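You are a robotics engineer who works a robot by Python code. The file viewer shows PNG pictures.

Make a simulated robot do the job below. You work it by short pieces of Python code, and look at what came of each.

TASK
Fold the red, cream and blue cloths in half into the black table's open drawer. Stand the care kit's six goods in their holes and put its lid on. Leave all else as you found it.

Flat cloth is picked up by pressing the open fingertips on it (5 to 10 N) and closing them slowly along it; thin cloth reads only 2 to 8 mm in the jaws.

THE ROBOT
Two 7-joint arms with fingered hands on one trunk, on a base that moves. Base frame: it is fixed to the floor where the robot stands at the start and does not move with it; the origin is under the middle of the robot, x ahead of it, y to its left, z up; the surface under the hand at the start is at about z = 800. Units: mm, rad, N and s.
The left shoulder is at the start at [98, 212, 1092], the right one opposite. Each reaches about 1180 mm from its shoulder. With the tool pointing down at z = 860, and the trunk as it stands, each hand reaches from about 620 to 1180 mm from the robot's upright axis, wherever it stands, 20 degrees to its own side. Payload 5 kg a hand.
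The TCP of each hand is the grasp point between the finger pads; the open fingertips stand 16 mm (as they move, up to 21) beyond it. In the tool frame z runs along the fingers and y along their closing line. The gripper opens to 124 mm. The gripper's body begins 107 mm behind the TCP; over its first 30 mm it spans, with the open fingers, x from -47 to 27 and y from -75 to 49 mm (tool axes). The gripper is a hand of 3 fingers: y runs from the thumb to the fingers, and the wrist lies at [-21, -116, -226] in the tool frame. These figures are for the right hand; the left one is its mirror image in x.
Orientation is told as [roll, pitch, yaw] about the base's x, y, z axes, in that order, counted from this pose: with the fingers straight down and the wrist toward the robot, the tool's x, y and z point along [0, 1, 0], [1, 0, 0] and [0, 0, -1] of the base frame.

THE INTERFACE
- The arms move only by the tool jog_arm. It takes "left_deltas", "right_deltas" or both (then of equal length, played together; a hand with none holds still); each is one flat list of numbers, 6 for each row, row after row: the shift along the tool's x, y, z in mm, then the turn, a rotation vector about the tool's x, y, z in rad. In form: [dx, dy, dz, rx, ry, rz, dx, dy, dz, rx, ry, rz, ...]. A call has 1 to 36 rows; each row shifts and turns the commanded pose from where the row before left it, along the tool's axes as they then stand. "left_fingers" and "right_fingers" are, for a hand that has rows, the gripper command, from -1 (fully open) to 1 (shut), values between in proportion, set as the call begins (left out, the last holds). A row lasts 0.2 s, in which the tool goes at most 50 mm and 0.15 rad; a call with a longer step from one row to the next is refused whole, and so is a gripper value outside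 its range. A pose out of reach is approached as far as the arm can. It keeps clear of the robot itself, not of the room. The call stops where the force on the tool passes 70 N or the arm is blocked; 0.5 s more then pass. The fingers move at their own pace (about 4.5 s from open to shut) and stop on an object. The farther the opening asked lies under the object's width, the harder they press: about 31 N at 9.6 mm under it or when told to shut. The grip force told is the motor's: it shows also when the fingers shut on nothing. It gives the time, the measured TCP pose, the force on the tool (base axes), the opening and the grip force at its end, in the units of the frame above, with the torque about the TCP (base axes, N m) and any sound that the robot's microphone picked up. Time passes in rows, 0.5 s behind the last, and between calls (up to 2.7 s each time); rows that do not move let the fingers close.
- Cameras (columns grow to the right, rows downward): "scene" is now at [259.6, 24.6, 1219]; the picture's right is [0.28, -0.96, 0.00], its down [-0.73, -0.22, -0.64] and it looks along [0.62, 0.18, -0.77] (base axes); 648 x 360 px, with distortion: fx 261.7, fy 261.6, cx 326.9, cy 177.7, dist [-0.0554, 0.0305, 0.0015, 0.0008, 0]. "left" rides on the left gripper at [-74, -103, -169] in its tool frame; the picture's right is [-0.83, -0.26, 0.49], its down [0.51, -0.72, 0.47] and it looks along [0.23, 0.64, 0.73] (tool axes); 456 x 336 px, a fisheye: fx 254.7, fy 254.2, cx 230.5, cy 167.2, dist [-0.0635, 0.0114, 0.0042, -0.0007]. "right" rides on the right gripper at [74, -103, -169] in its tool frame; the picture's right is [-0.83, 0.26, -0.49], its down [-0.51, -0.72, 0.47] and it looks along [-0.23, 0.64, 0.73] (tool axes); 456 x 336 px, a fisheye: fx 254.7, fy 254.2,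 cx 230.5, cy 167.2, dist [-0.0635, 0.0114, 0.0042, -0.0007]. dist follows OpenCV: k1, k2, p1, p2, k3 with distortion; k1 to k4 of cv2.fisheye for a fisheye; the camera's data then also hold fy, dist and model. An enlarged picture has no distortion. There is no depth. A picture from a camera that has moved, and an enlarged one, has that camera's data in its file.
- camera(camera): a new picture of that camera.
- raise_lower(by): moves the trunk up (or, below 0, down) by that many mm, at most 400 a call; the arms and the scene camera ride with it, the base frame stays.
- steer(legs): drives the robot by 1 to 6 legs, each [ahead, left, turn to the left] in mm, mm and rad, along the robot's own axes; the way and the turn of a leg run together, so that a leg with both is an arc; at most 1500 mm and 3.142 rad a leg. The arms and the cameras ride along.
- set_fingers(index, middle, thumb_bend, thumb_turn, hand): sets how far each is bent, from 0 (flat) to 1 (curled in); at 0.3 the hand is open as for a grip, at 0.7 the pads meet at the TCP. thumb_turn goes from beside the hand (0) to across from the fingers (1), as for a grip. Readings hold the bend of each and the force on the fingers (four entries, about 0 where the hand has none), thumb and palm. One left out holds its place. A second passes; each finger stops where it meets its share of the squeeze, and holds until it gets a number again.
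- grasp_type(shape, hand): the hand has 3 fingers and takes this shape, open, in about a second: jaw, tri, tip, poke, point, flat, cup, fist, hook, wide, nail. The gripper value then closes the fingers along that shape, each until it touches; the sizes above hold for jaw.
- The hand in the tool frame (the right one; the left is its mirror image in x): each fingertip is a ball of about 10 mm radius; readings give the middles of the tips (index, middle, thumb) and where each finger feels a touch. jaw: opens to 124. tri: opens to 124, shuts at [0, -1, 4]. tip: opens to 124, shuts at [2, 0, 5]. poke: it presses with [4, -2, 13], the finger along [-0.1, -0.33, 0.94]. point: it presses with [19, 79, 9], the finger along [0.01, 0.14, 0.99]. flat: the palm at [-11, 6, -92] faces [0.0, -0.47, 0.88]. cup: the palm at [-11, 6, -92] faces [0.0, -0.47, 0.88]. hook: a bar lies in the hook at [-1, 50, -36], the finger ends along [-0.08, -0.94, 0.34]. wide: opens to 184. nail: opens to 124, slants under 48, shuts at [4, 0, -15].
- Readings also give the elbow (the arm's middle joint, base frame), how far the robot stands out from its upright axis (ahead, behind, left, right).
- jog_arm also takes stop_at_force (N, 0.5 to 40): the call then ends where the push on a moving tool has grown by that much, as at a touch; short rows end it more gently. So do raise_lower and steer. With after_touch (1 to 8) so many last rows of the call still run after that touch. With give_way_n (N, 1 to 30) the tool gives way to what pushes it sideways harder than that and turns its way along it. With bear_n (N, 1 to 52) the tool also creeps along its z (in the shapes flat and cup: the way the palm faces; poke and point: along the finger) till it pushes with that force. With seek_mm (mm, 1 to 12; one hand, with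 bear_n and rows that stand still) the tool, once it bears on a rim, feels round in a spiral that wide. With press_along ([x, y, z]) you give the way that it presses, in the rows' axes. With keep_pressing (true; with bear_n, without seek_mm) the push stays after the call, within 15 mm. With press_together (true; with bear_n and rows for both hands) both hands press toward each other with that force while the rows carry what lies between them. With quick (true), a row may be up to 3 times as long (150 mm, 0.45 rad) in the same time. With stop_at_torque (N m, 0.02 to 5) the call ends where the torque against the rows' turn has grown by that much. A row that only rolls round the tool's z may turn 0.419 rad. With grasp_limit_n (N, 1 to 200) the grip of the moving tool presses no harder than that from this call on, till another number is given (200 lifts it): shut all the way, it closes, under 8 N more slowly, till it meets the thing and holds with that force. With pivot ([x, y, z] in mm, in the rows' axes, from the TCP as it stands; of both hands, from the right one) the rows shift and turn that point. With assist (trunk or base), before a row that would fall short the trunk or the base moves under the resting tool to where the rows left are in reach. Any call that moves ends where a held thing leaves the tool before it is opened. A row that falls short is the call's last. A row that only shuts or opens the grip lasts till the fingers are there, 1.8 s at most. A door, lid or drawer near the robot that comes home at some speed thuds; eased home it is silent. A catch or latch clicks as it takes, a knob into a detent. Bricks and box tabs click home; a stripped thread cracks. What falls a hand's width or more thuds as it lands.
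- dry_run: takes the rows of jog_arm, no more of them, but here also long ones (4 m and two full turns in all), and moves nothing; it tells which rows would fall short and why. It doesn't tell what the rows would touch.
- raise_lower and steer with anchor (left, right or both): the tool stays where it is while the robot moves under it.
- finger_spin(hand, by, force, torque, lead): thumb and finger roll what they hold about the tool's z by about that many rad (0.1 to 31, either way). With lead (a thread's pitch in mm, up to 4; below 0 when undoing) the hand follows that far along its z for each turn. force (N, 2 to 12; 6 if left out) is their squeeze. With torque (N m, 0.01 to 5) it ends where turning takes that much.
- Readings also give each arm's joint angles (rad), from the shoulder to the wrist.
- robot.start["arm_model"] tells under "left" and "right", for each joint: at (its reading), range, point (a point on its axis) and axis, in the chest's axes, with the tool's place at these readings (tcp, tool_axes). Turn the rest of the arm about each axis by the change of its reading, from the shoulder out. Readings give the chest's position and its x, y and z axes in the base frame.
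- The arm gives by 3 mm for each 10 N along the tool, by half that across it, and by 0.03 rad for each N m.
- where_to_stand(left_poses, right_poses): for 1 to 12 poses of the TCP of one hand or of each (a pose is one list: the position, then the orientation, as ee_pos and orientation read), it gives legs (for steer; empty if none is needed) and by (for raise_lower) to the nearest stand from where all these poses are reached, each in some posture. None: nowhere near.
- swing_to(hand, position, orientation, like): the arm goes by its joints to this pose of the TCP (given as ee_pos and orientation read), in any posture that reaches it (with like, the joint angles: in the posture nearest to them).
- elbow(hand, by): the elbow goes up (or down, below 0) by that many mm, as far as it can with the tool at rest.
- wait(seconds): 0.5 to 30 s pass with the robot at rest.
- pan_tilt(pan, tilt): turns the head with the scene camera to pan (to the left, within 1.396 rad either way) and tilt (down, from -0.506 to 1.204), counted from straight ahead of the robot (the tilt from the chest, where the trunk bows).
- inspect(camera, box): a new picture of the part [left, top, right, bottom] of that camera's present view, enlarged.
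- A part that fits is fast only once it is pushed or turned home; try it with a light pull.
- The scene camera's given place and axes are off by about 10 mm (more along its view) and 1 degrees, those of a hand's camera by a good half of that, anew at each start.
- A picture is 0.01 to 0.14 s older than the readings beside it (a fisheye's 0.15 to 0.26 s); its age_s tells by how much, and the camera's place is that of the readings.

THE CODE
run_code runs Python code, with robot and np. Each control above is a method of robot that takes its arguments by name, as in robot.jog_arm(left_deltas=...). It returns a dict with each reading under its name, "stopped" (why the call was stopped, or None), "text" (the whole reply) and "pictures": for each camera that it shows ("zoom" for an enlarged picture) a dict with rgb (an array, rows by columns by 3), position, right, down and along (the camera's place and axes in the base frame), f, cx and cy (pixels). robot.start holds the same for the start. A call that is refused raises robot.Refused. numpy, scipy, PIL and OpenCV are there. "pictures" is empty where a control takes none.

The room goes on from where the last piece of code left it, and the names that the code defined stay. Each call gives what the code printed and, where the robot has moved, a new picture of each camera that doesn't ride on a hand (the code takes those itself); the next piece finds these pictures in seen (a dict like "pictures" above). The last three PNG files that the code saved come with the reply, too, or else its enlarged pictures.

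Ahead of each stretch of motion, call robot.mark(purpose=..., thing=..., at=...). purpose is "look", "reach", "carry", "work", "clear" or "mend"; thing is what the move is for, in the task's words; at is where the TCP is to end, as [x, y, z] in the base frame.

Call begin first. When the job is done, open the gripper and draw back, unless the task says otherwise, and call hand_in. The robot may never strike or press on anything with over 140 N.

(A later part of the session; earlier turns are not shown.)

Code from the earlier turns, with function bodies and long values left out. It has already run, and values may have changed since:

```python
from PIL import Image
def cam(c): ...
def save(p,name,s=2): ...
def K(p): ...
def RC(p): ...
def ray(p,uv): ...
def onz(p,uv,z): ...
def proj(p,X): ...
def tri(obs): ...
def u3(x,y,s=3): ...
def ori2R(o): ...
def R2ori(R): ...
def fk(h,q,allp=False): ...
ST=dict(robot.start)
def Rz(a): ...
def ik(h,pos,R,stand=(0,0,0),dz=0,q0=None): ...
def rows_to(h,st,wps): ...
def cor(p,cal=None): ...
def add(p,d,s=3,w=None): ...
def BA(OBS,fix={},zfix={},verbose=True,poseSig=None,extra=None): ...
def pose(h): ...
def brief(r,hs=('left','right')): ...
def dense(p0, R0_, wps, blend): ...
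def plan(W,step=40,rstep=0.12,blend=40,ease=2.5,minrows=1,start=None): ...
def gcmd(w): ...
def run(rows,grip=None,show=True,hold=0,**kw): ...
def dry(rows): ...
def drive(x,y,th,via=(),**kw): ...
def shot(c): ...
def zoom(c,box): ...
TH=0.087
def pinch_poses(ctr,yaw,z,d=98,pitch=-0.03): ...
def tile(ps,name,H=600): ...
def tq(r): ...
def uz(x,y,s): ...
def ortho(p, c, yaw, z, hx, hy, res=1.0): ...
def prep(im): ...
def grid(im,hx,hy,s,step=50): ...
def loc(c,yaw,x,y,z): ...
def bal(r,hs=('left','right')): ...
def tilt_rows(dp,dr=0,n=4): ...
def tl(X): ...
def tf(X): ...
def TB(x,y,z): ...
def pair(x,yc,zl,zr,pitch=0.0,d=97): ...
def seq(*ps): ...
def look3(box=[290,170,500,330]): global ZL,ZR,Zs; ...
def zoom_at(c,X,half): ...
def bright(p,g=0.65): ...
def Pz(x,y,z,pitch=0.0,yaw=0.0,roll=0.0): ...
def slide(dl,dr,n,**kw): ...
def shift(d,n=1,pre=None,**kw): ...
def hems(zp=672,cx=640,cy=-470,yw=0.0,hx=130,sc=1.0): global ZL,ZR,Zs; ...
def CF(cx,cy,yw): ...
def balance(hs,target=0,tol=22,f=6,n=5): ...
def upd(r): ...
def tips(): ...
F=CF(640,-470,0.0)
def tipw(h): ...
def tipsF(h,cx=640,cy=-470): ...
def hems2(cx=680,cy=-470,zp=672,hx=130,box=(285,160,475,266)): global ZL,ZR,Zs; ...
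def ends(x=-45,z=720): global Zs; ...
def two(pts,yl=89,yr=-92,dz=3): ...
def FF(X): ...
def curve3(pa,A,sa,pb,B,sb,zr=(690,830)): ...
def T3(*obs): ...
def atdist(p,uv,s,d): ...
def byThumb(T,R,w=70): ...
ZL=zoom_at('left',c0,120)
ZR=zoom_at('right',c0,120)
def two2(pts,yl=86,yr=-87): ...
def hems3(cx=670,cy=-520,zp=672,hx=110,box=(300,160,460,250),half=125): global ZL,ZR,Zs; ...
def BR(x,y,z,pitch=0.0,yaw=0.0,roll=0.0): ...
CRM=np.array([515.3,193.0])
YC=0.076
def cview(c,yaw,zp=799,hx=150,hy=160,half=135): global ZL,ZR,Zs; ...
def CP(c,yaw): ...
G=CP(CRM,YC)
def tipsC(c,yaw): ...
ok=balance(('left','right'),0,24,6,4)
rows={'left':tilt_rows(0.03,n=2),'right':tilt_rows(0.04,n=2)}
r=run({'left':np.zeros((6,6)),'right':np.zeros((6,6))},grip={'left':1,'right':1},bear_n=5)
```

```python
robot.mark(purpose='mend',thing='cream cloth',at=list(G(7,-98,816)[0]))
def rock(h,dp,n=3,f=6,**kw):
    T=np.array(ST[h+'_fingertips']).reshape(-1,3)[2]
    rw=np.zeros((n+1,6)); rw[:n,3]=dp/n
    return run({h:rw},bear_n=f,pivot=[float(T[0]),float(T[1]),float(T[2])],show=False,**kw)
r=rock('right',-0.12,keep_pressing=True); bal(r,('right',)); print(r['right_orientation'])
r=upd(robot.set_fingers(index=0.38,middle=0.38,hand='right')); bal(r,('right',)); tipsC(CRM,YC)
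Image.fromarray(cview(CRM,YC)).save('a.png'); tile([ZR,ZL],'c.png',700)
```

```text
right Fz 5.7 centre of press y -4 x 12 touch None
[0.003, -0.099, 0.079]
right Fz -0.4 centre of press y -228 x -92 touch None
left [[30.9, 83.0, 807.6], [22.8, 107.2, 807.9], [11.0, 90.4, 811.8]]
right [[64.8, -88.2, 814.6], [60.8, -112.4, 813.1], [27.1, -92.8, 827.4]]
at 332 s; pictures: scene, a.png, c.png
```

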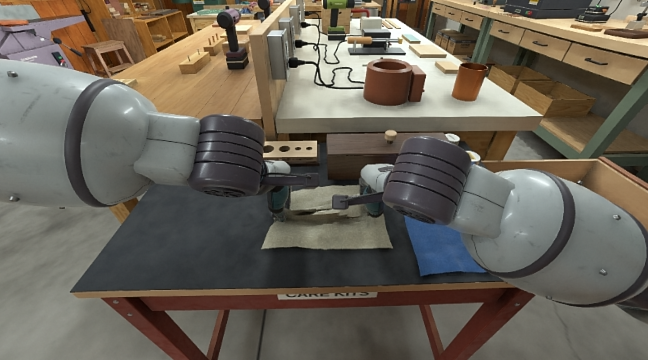

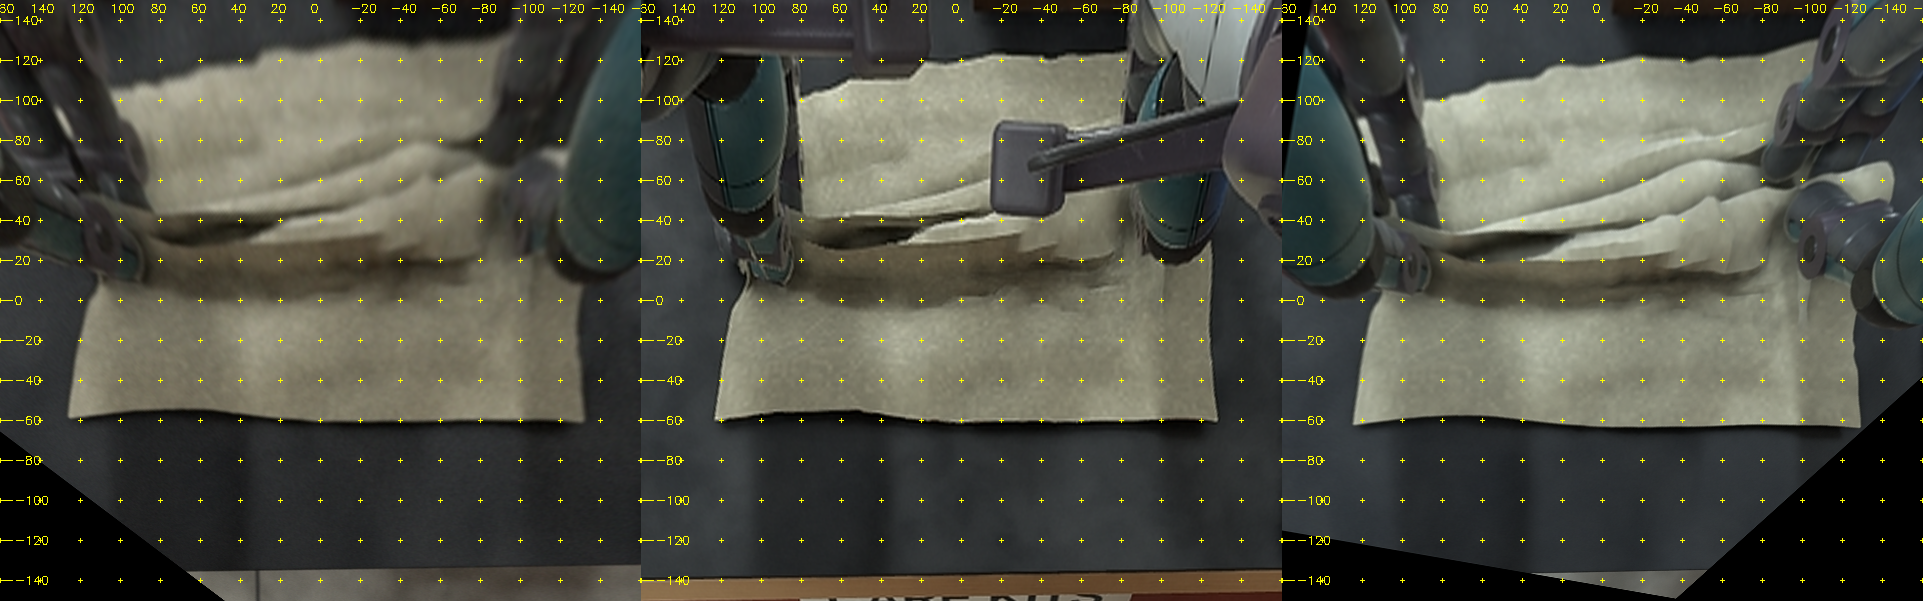

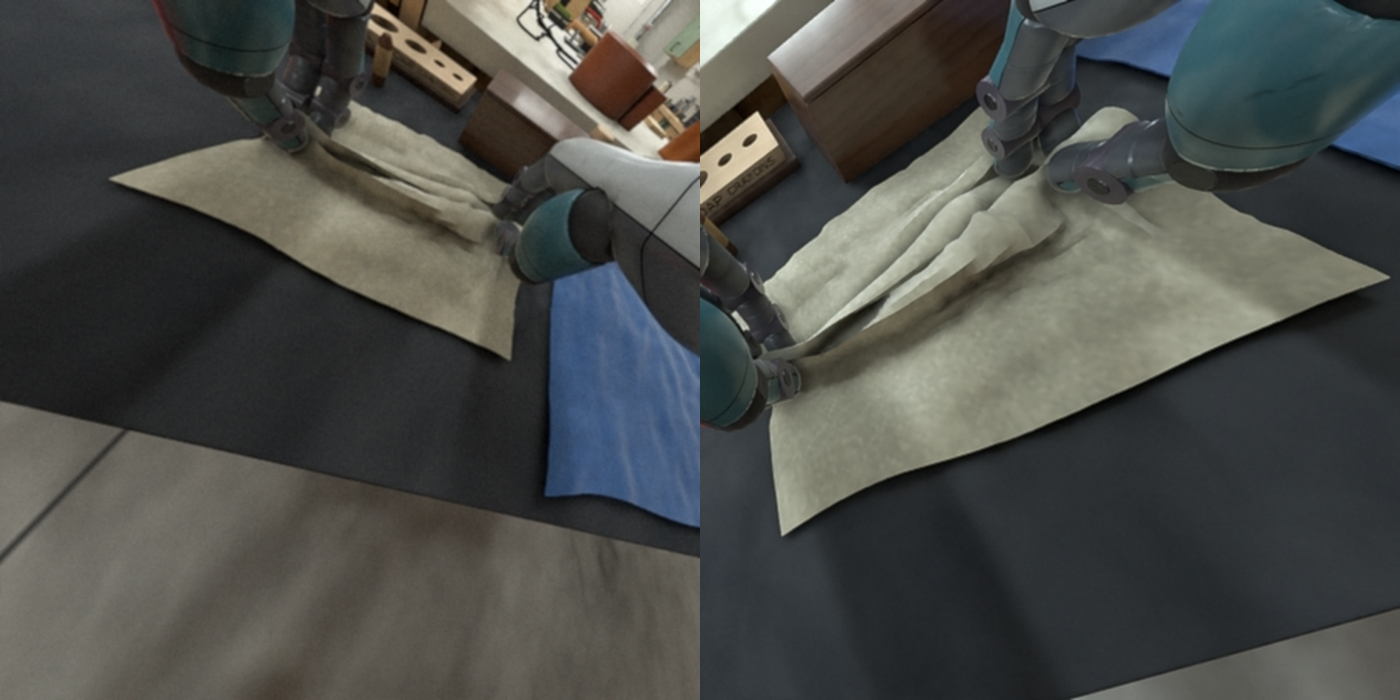

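```python
r=run(plan({'right':[G(22,-98,832,-0.05),G(41,-98,834,-0.008)]},step=8,blend=6,minrows=5),grip={'right':gcmd(72)},hold=1,show=False); tipsC(CRM,YC)
r=run(plan({'right':[G(41,-98,819,-0.008)]},step=6),show=False)
r=run({'right':np.zeros((6,6))},bear_n=9,show=False); bal(r,('right',)); tipsC(CRM,YC); print(r['right_orientation'],r['right_gripper_width'])
Image.fromarray(cview(CRM,YC)).save('a.png'); tile([ZR,ZL],'c.png',700)
```

```text
left [[30.9, 83.0, 807.7], [22.8, 107.2, 808.0], [11.0, 90.4, 811.9]]
right [[86.8, -89.7, 830.7], [87.1, -113.5, 829.0], [-6.7, -98.0, 830.5]]
right Fz 9.4 centre of press y -4 x 0 touch None
left [[31.3, 84.0, 807.7], [22.6, 107.3, 808.0], [10.9, 90.5, 811.9]]
right [[87.1, -91.0, 811.6], [87.7, -112.6, 812.4], [-5.2, -98.1, 813.0]]
[-0.005, -0.009, 0.075] 73.3
at 337 s; pictures: scene, a.png, c.png
```

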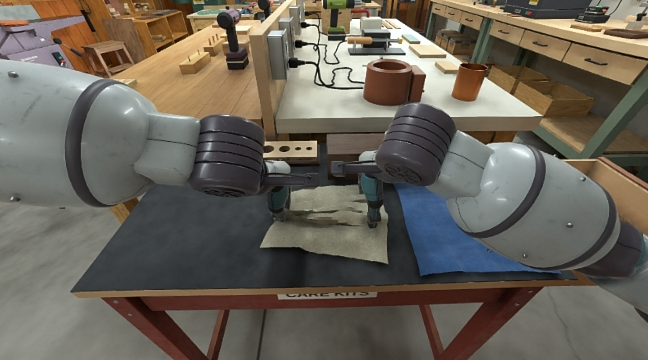

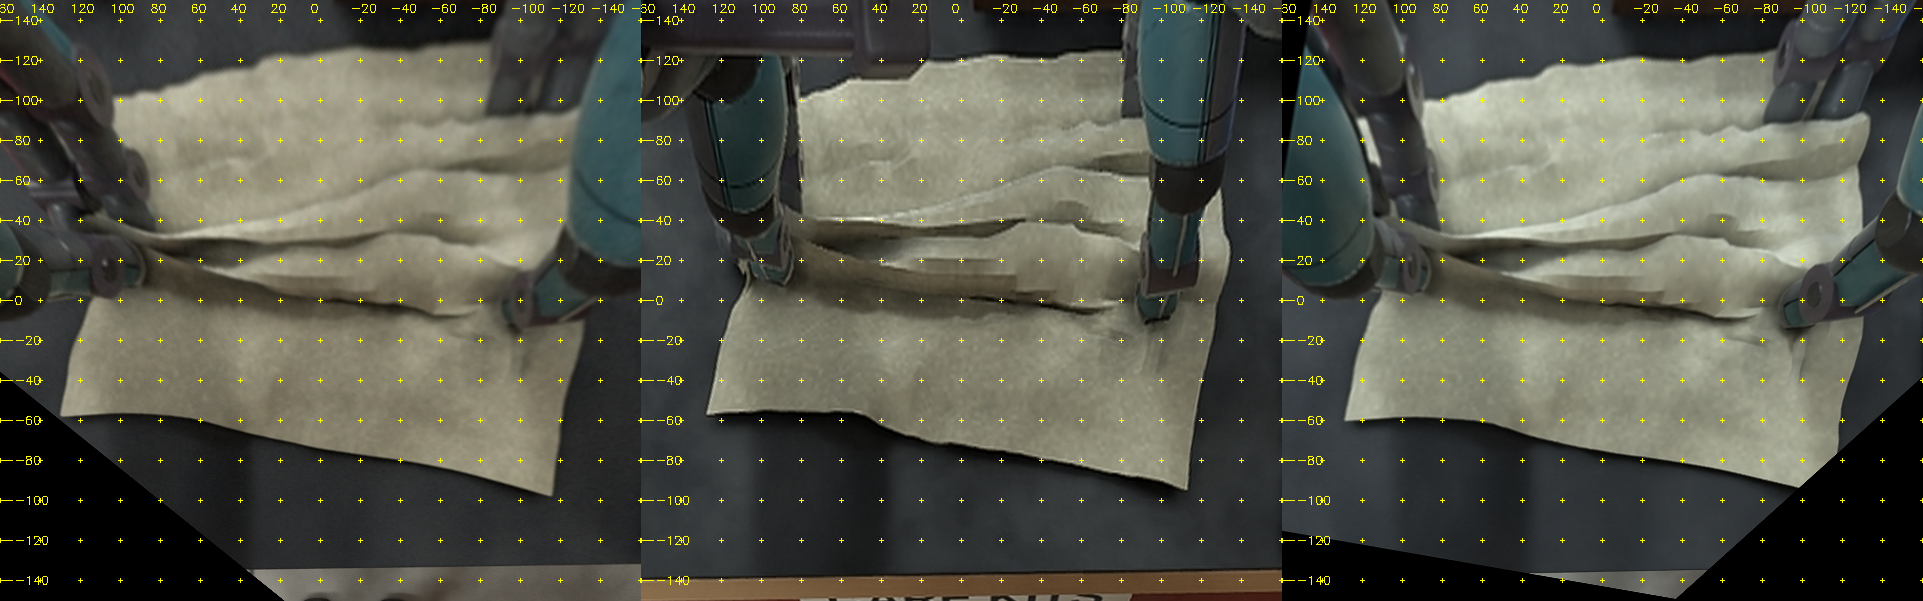

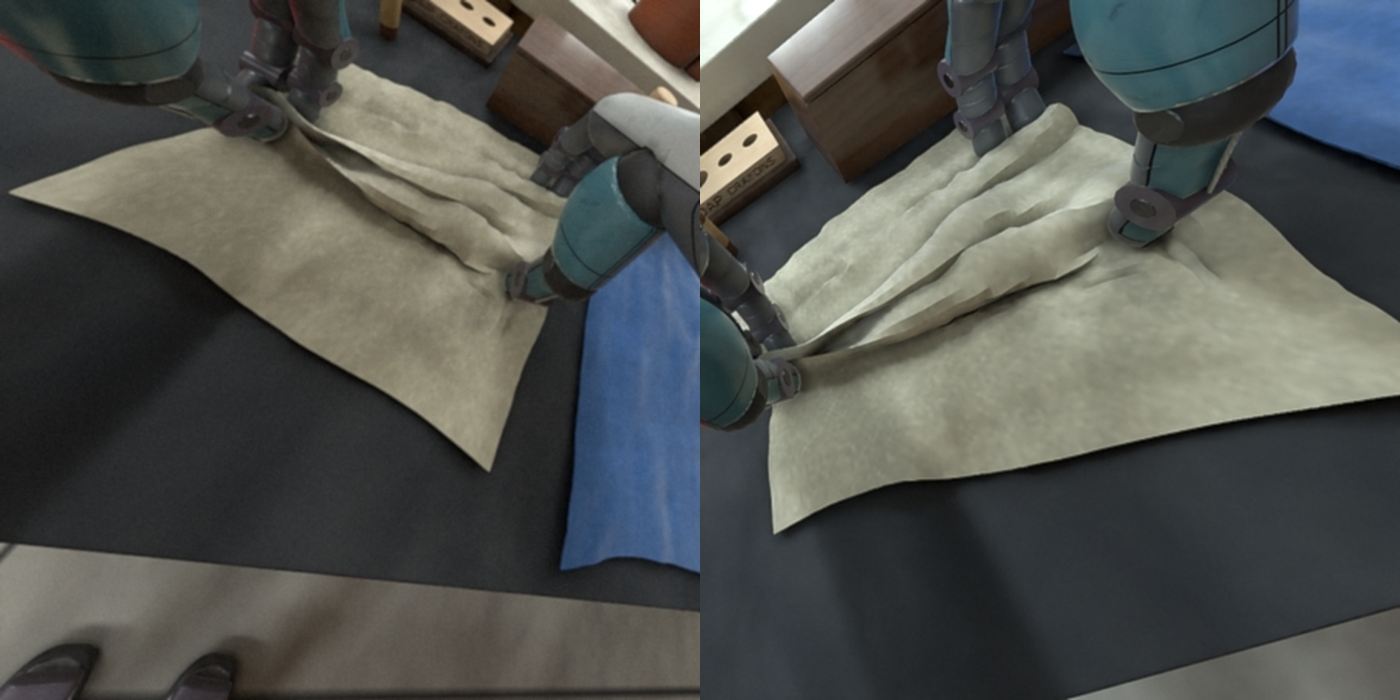

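```python
r=run(plan({'right':[G(40,-98,828,-0.008)]},step=8,minrows=2),show=False)
r=run(plan({'right':[G(29,-98,829,-0.01)]},step=4,minrows=4),grip={'right':gcmd(94)},show=False)
r=run(plan({'right':[G(29,-98,818,-0.01)]},step=6),show=False)
r=run({'right':np.zeros((5,6))},bear_n=9,show=False); y=bal(r,('right',)); tipsC(CRM,YC)
im0=cview(CRM,YC)
Image.fromarray(im0).save('a.png')
```

```text
right Fz 9.4 centre of press y -13 x 3 touch [None, None, [4.9, -61.5, 14.8]]
left [[29.6, 84.2, 808.6], [22.7, 107.8, 807.3], [10.7, 90.6, 812.3]]
right [[79.8, -89.6, 811.8], [85.8, -113.7, 812.6], [-26.2, -98.1, 811.5]]
at 343 s; pictures: scene, a.png
```

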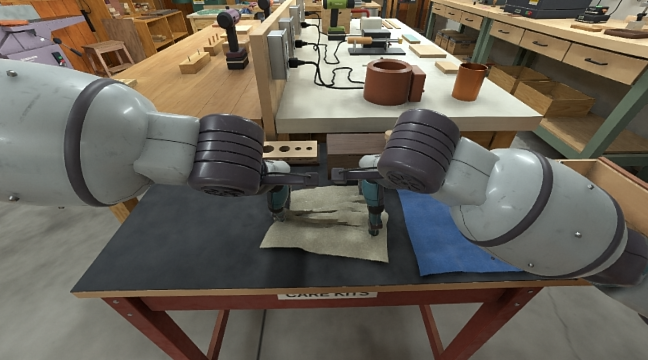

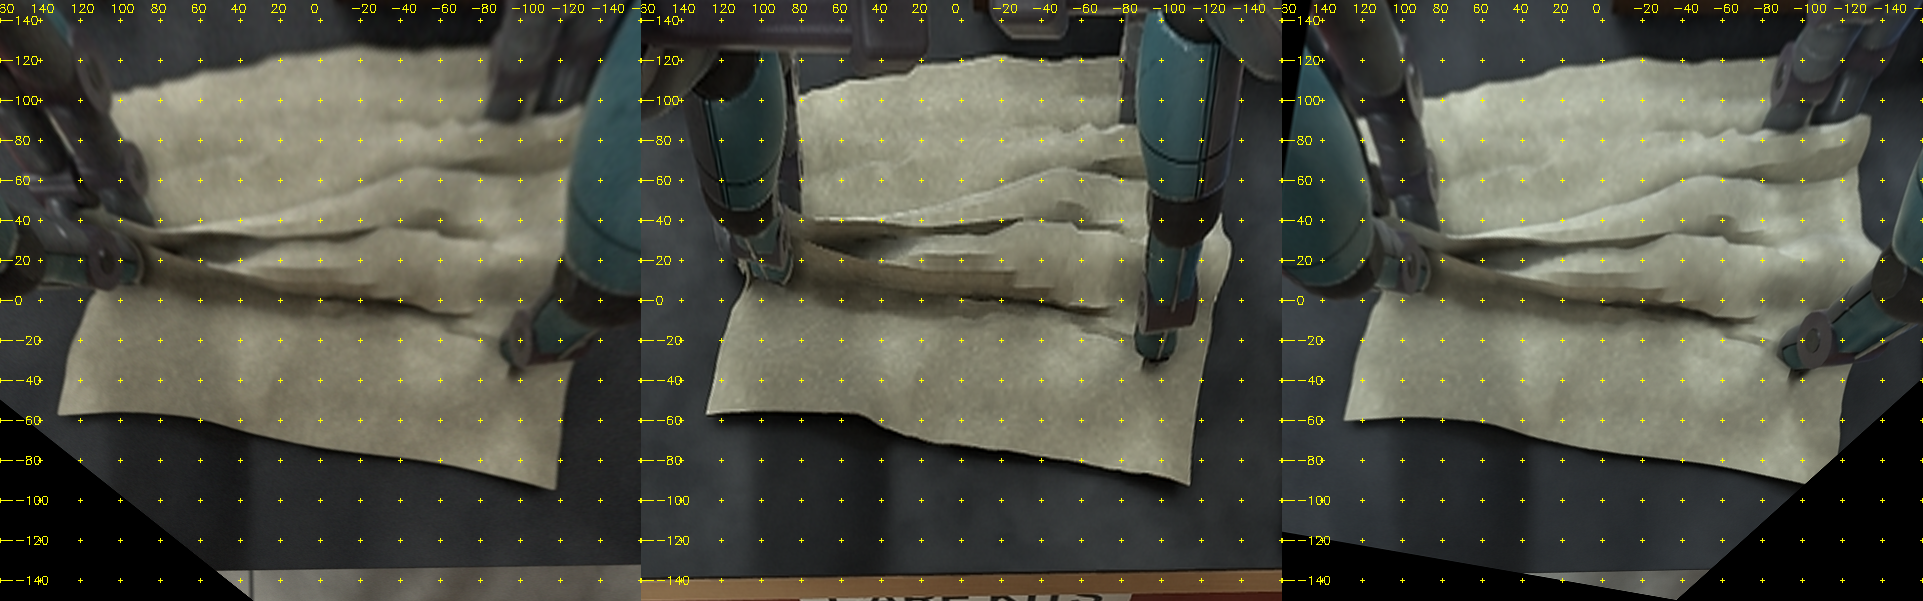

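```python
import inspect as _i
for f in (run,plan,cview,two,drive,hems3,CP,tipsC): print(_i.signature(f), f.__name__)
robot.mark(purpose="work",thing="cream cloth",at=[float(v) for v in pose('right')[0]])
r=run({'right':np.zeros((13,6))},grip={'right':1},bear_n=9)
cview(CRM,YC)
print(tipsC(CRM,YC))
```

```text
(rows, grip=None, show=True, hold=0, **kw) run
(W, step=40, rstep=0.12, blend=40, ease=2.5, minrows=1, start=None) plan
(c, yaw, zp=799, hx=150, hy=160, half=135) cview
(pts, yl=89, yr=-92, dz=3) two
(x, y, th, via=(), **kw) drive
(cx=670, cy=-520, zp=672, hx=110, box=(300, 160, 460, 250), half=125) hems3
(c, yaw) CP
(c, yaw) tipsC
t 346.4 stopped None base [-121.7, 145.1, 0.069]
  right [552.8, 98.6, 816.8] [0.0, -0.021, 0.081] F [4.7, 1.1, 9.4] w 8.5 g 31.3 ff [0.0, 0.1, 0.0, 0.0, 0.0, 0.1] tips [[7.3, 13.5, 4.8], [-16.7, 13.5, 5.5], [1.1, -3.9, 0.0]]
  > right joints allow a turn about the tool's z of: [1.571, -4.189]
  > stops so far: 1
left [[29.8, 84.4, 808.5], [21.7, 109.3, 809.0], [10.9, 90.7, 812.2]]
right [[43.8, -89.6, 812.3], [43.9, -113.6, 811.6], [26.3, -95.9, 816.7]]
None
at 347 s; pictures: scene, 824_zoom.png, 826_zoom.png, 828_zoom.png
```

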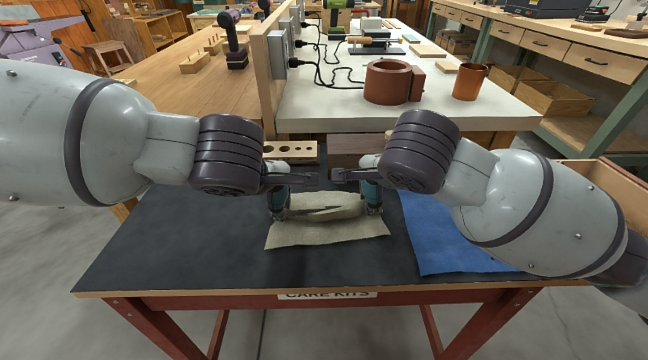

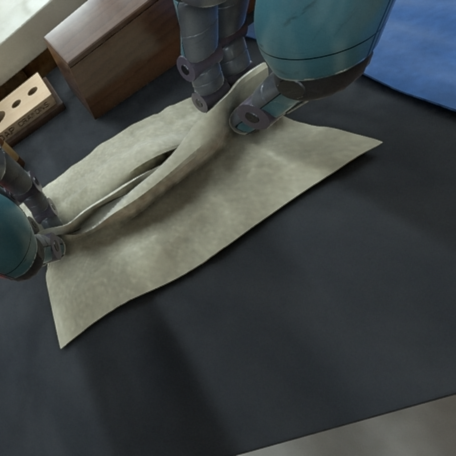

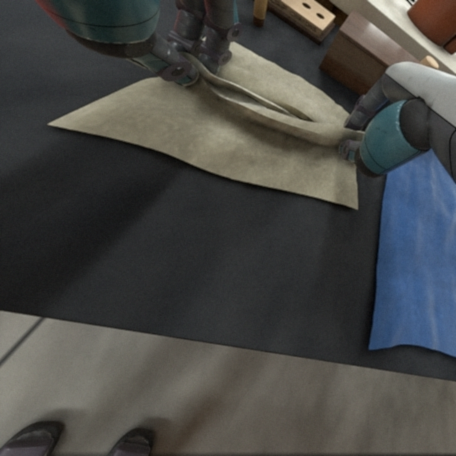

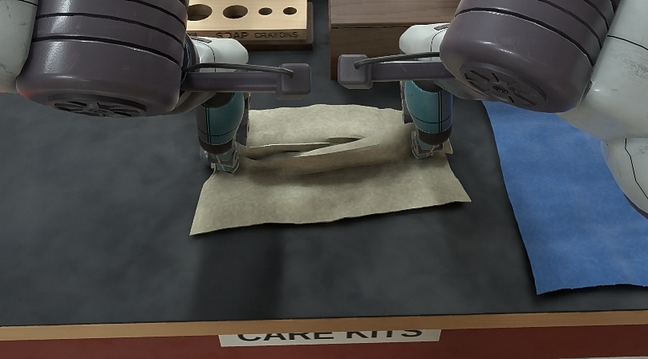

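```python
im=cview(CRM,YC)
print(type(im), getattr(im,'shape',None))
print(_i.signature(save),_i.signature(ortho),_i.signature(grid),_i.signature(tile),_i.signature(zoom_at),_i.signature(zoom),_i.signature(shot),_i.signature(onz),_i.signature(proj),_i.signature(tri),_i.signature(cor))
save(im,'cv.png') if list(_i.signature(save).parameters)[0] in('im','img','a','rgb') else print('?')
```

```text
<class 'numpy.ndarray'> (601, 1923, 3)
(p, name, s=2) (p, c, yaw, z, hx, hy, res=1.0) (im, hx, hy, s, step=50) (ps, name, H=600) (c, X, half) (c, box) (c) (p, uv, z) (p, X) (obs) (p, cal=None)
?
at 347 s; pictures: 831_zoom.png, 833_zoom.png, 835_zoom.png
```

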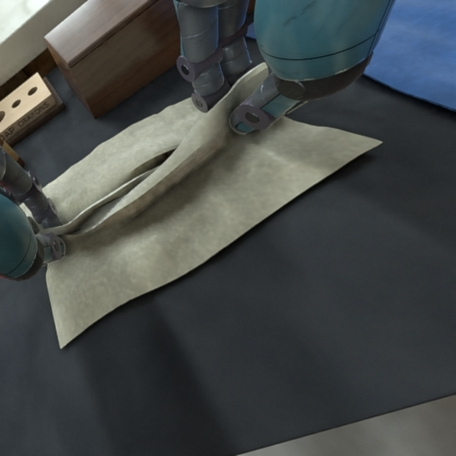

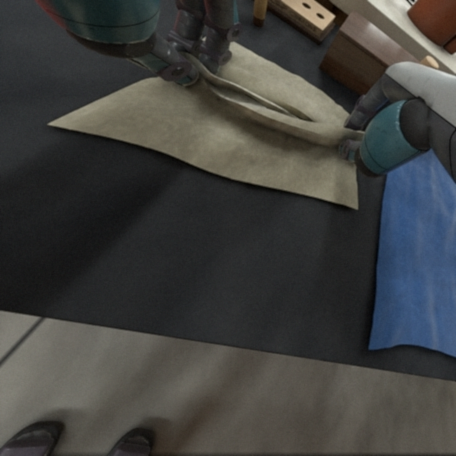

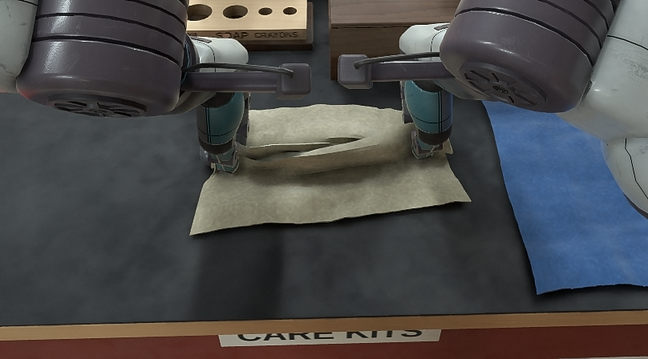

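```python
from PIL import Image
Image.fromarray(im).save('cv.png')
```

```text
at 347 s; pictures: cv.png
```

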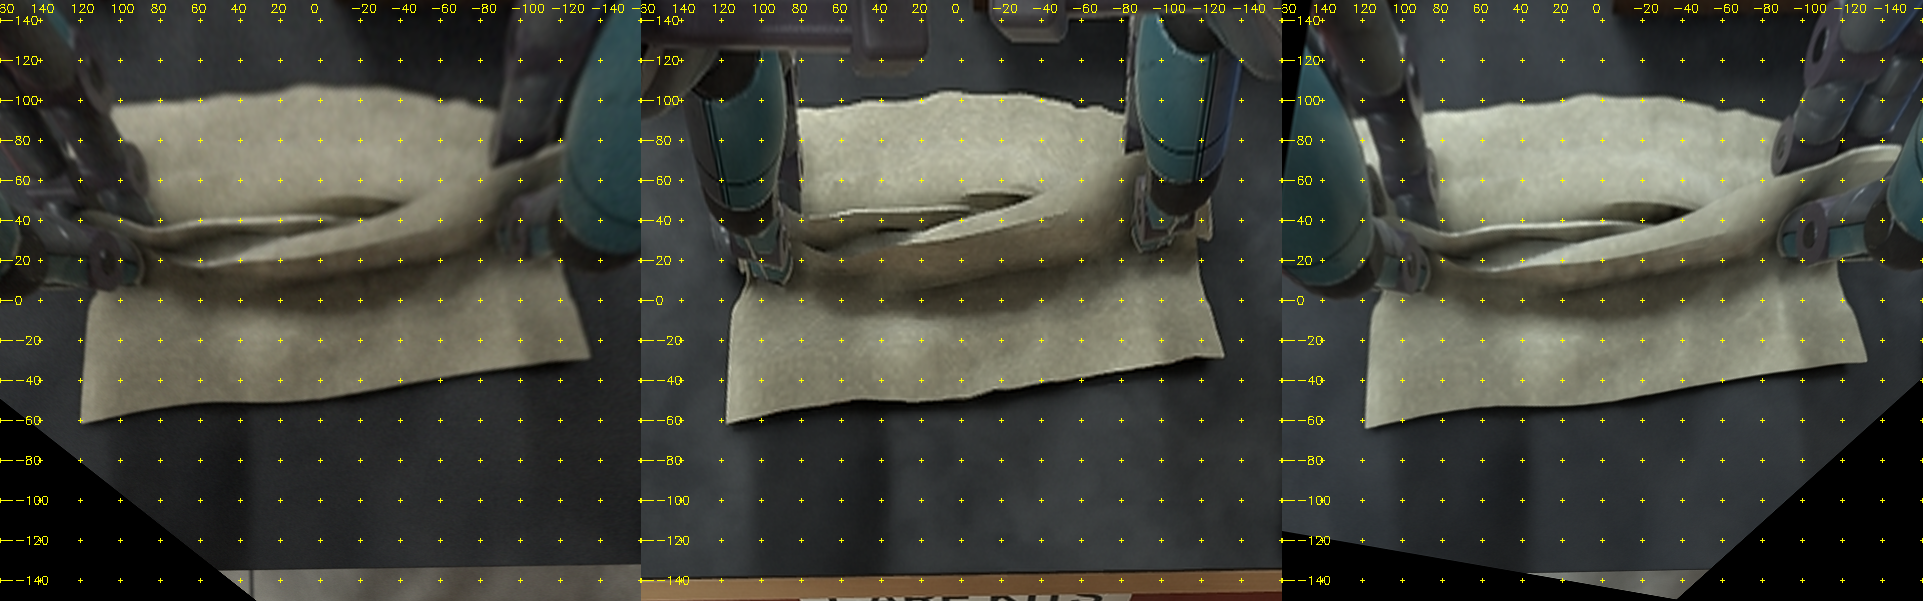

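```python
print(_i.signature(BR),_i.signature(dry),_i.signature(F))
G=CP(CRM,YC)
pl,_=pose('left'); pr,_=pose('right')
print(pl,pr,np.linalg.norm((pl-pr)[:2]))
W={'left':[G(18,92,875,0.0),G(5,80,935,0.05),BR(612,-55,945,0.15)],
   'right':[G(28,-97,879,0.0),G(10,-109,938,0.05),BR(612,-244,948,0.15)]}
rows=plan(W,step=22,blend=50)
print({k:len(v) for k,v in rows.items()})
print(dry(rows))
```

```text
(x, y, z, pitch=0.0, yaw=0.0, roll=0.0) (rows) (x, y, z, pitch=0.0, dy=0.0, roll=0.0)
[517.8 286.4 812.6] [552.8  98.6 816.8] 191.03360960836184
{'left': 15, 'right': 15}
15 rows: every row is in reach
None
at 347 s; pictures: scene
```

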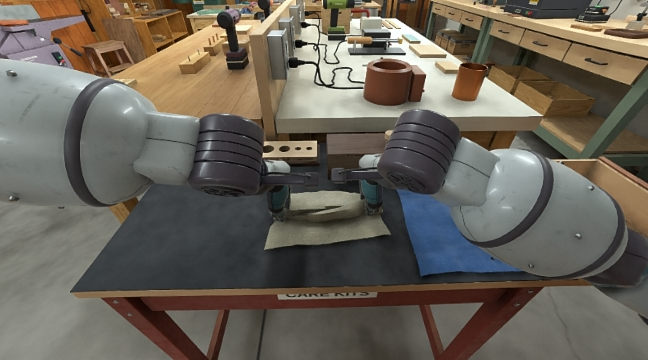

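```python
robot.mark(purpose="carry",thing="cream cloth",at=[float(v) for v in W['left'][-1][0]])
r=run(rows)
L=shot('left');Rr=shot('right');S=shot('scene')
tile([L,Rr],'h.png',H=700)
```

```text
t 350.0 stopped None base [-121.7, 145.1, 0.069]
  left [492.8, 131.2, 943.6] [-0.002, 0.15, 0.068] F [0.3, -0.4, -0.4] w 5.5 g 31.2 ff [0.1, 0.0, 0.0, 0.0, 0.1, 0.1] tips [[-8.5, 20.3, 3.6], [16.4, 12.1, 3.4], [-2.2, 1.3, 0.4]]
  right [505.8, -55.9, 943.5] [-0.004, 0.157, 0.068] F [-0.1, 0.0, -0.4] w 8.1 g 30.9 ff [0.0, 0.0, 0.1, 0.0, 0.0, 0.1] tips [[5.6, 14.1, 5.5], [-14.9, 11.3, 4.0], [1.1, -3.9, 0.0]]
  > left joints allow a turn about the tool's z of: [4.363, -2.094]
  > right joints allow a turn about the tool's z of: [2.094, -3.84]
  > stops so far: 1
at 350 s; pictures: scene, h.png
```

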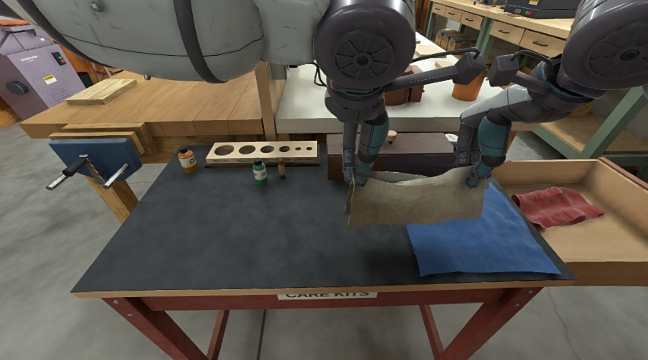

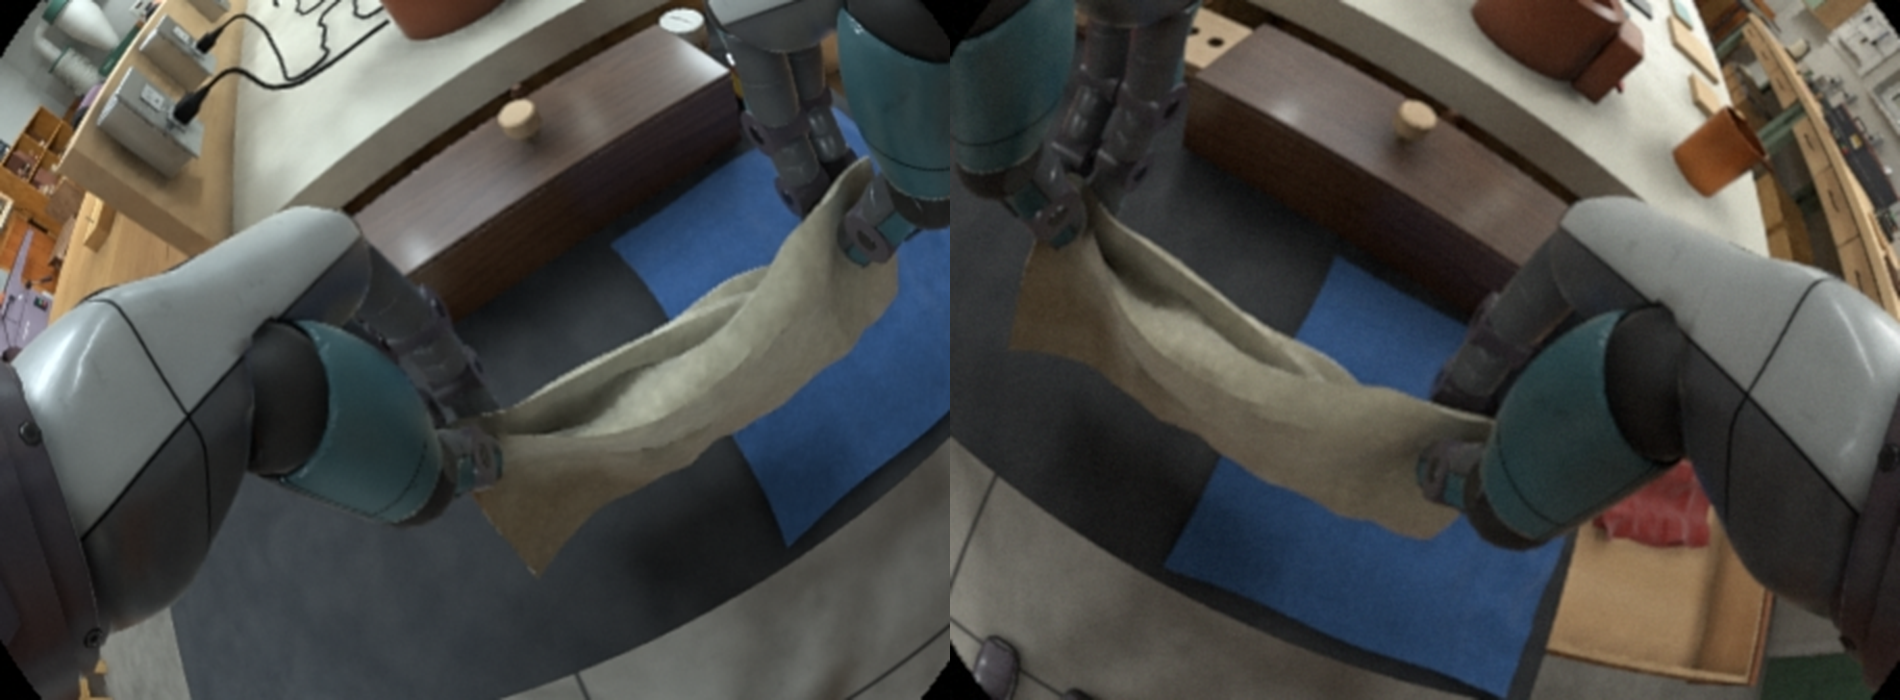

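```python
S8=shot('scene')
Z8a=zoom('scene',[160,115,340,205])
Z8b=zoom('scene',[320,140,520,240])
L8=L;R8=Rr
tile([Z8a],'a.png',H=720); tile([Z8b],'b.png',H=720)
ZL=zoom('left',[210,60,450,300]); ZR=zoom('right',[10,60,270,300])
tile([ZL,ZR],'c.png',H=800)
```

```text
at 350 s; pictures: a.png, b.png, c.png
```

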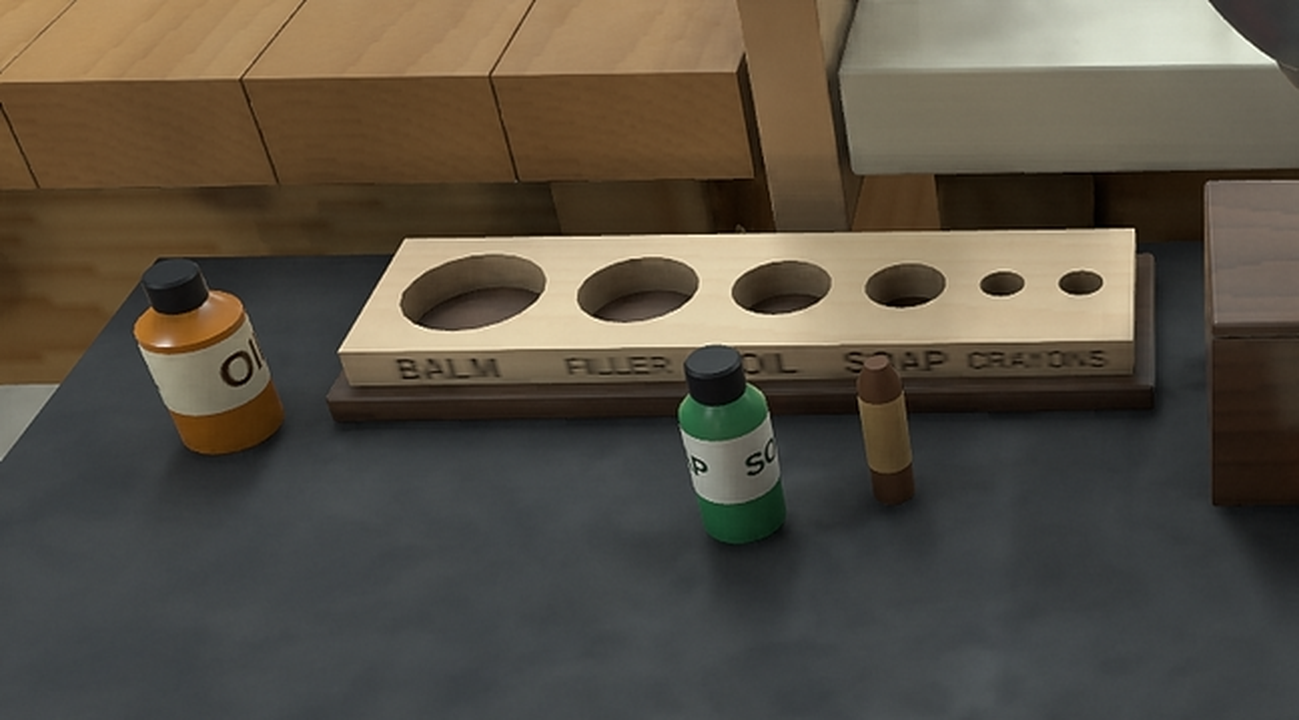

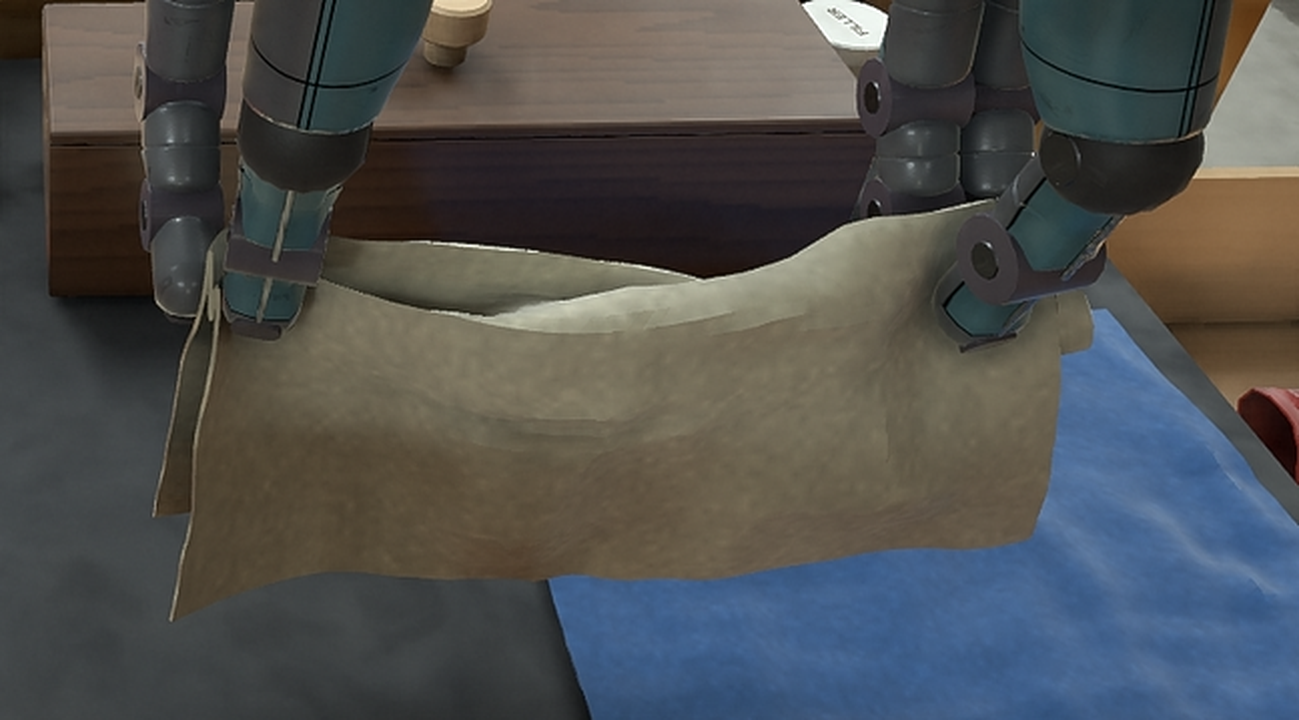

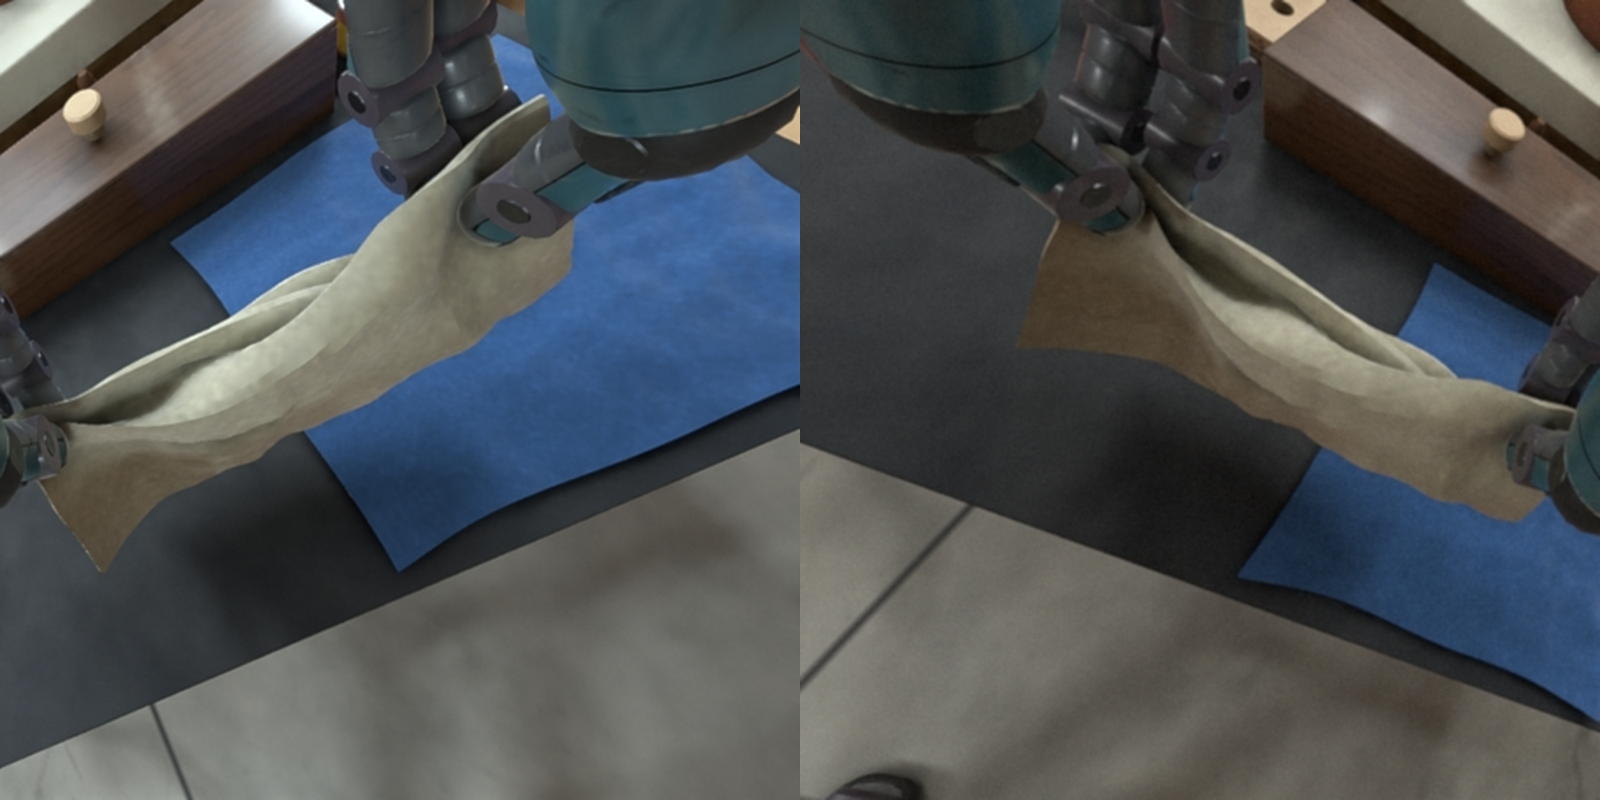

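```python
p=TB(-115,-340,0)
tgt=TB(497,-395,944)
robot.mark(purpose="carry",thing="cream cloth",at=[float(v) for v in tgt])
r=drive(p[0],p[1],TH)
for h in ('left','right'): print(h,tf(pose(h)[0]))
L=shot('left');Rr=shot('right')
tile([L,Rr],'h.png',H=700)
```

```text
left [ 500.11 -373.77  943.9 ]
right [ 502.25 -562.17  944.2 ]
at 355 s; pictures: scene, h.png
```

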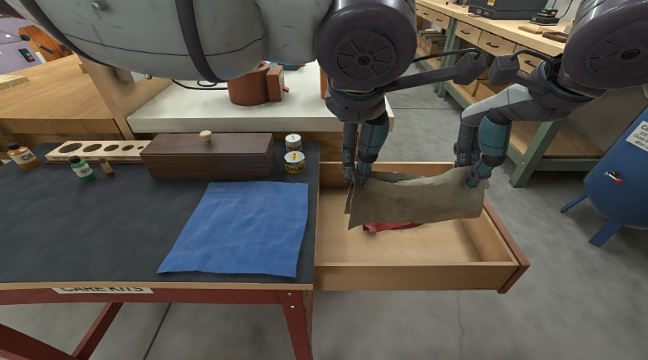

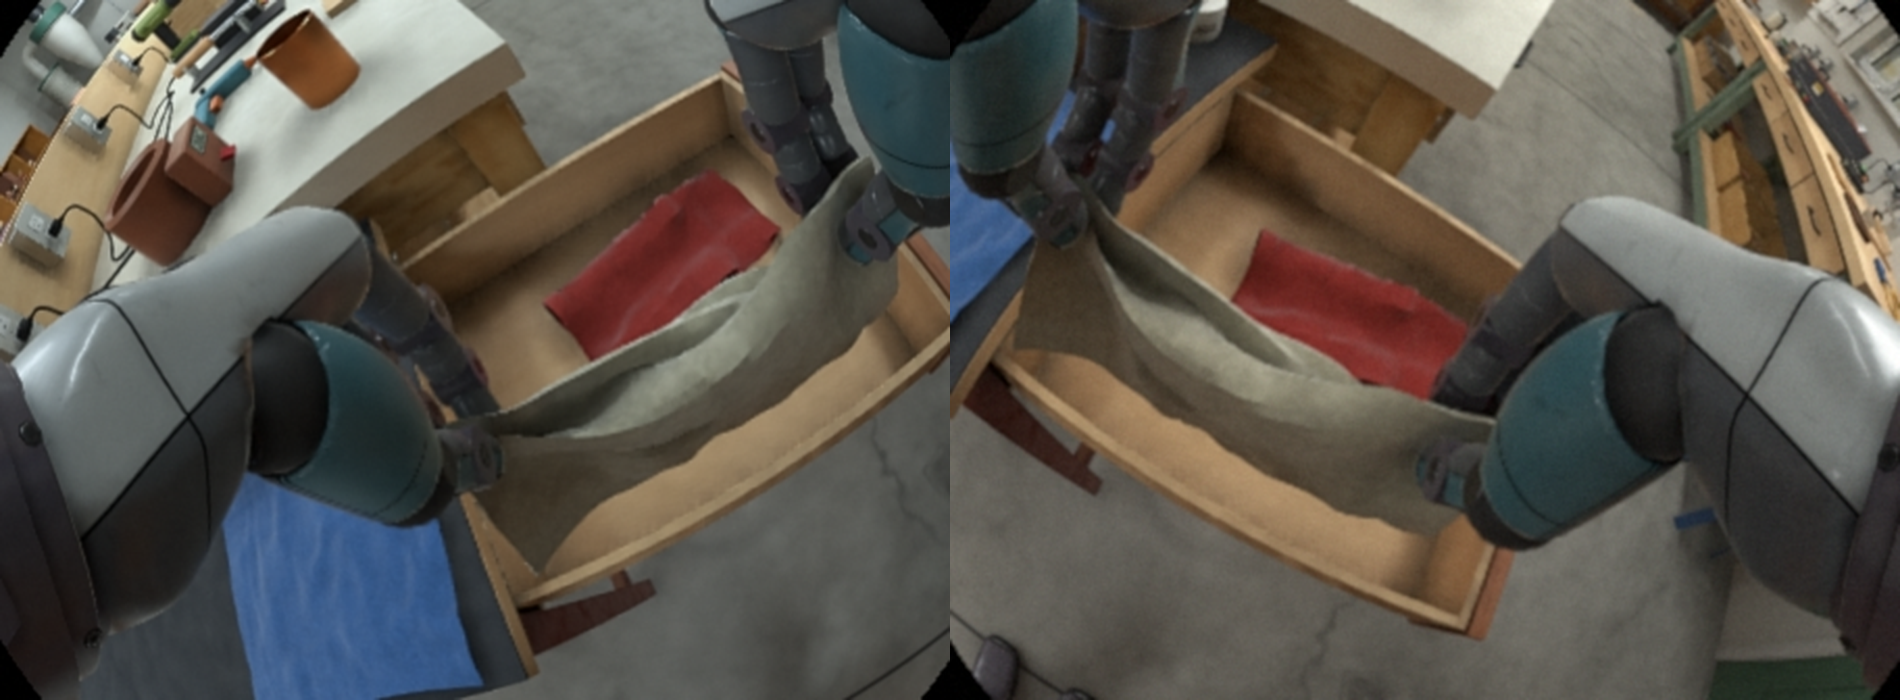

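```python
Zb=zoom('scene',[320,140,520,240])
tile([Zb],'b.png',H=720)
k=336/700
print('NL',tf(tri([(cor(L),(540*k,575*k)),(cor(Rr),((1012-950)*k,347*k)),(cor(Zb),(171/2,620/2))])[0]),tri([(cor(L),(540*k,575*k)),(cor(Rr),((1012-950)*k,347*k)),(cor(Zb),(171/2,620/2))])[1])
print('NR',tf(tri([(cor(L),(897*k,293*k)),(cor(Zb),(1035/2,535/2))])[0]),tri([(cor(L),(897*k,293*k)),(cor(Zb),(1035/2,535/2))])[1])
S9=shot('scene'); Z9a=zoom('scene',[130,115,330,215])
tile([Z9a],'a.png',H=720)
# drawer near wall top inner corners
for uv in [(316,262),(519,262),(316,163),(482,163)]:
    print(uv,tf(onz(cor(S9),uv,762)))
```

```text
NL [ 457.13 -352.1   863.51] [1.4 1.4 0.5]
NR [ 487.73 -598.47  865.05] [0.6 0.6]
(316, 262) [ 460.52 -296.28  762.  ]
(519, 262) [ 461.17 -702.65  762.  ]
(316, 163) [ 791.57 -282.49  762.  ]
(482, 163) [ 796.49 -778.72  762.  ]
at 355 s; pictures: b.png, a.png
```

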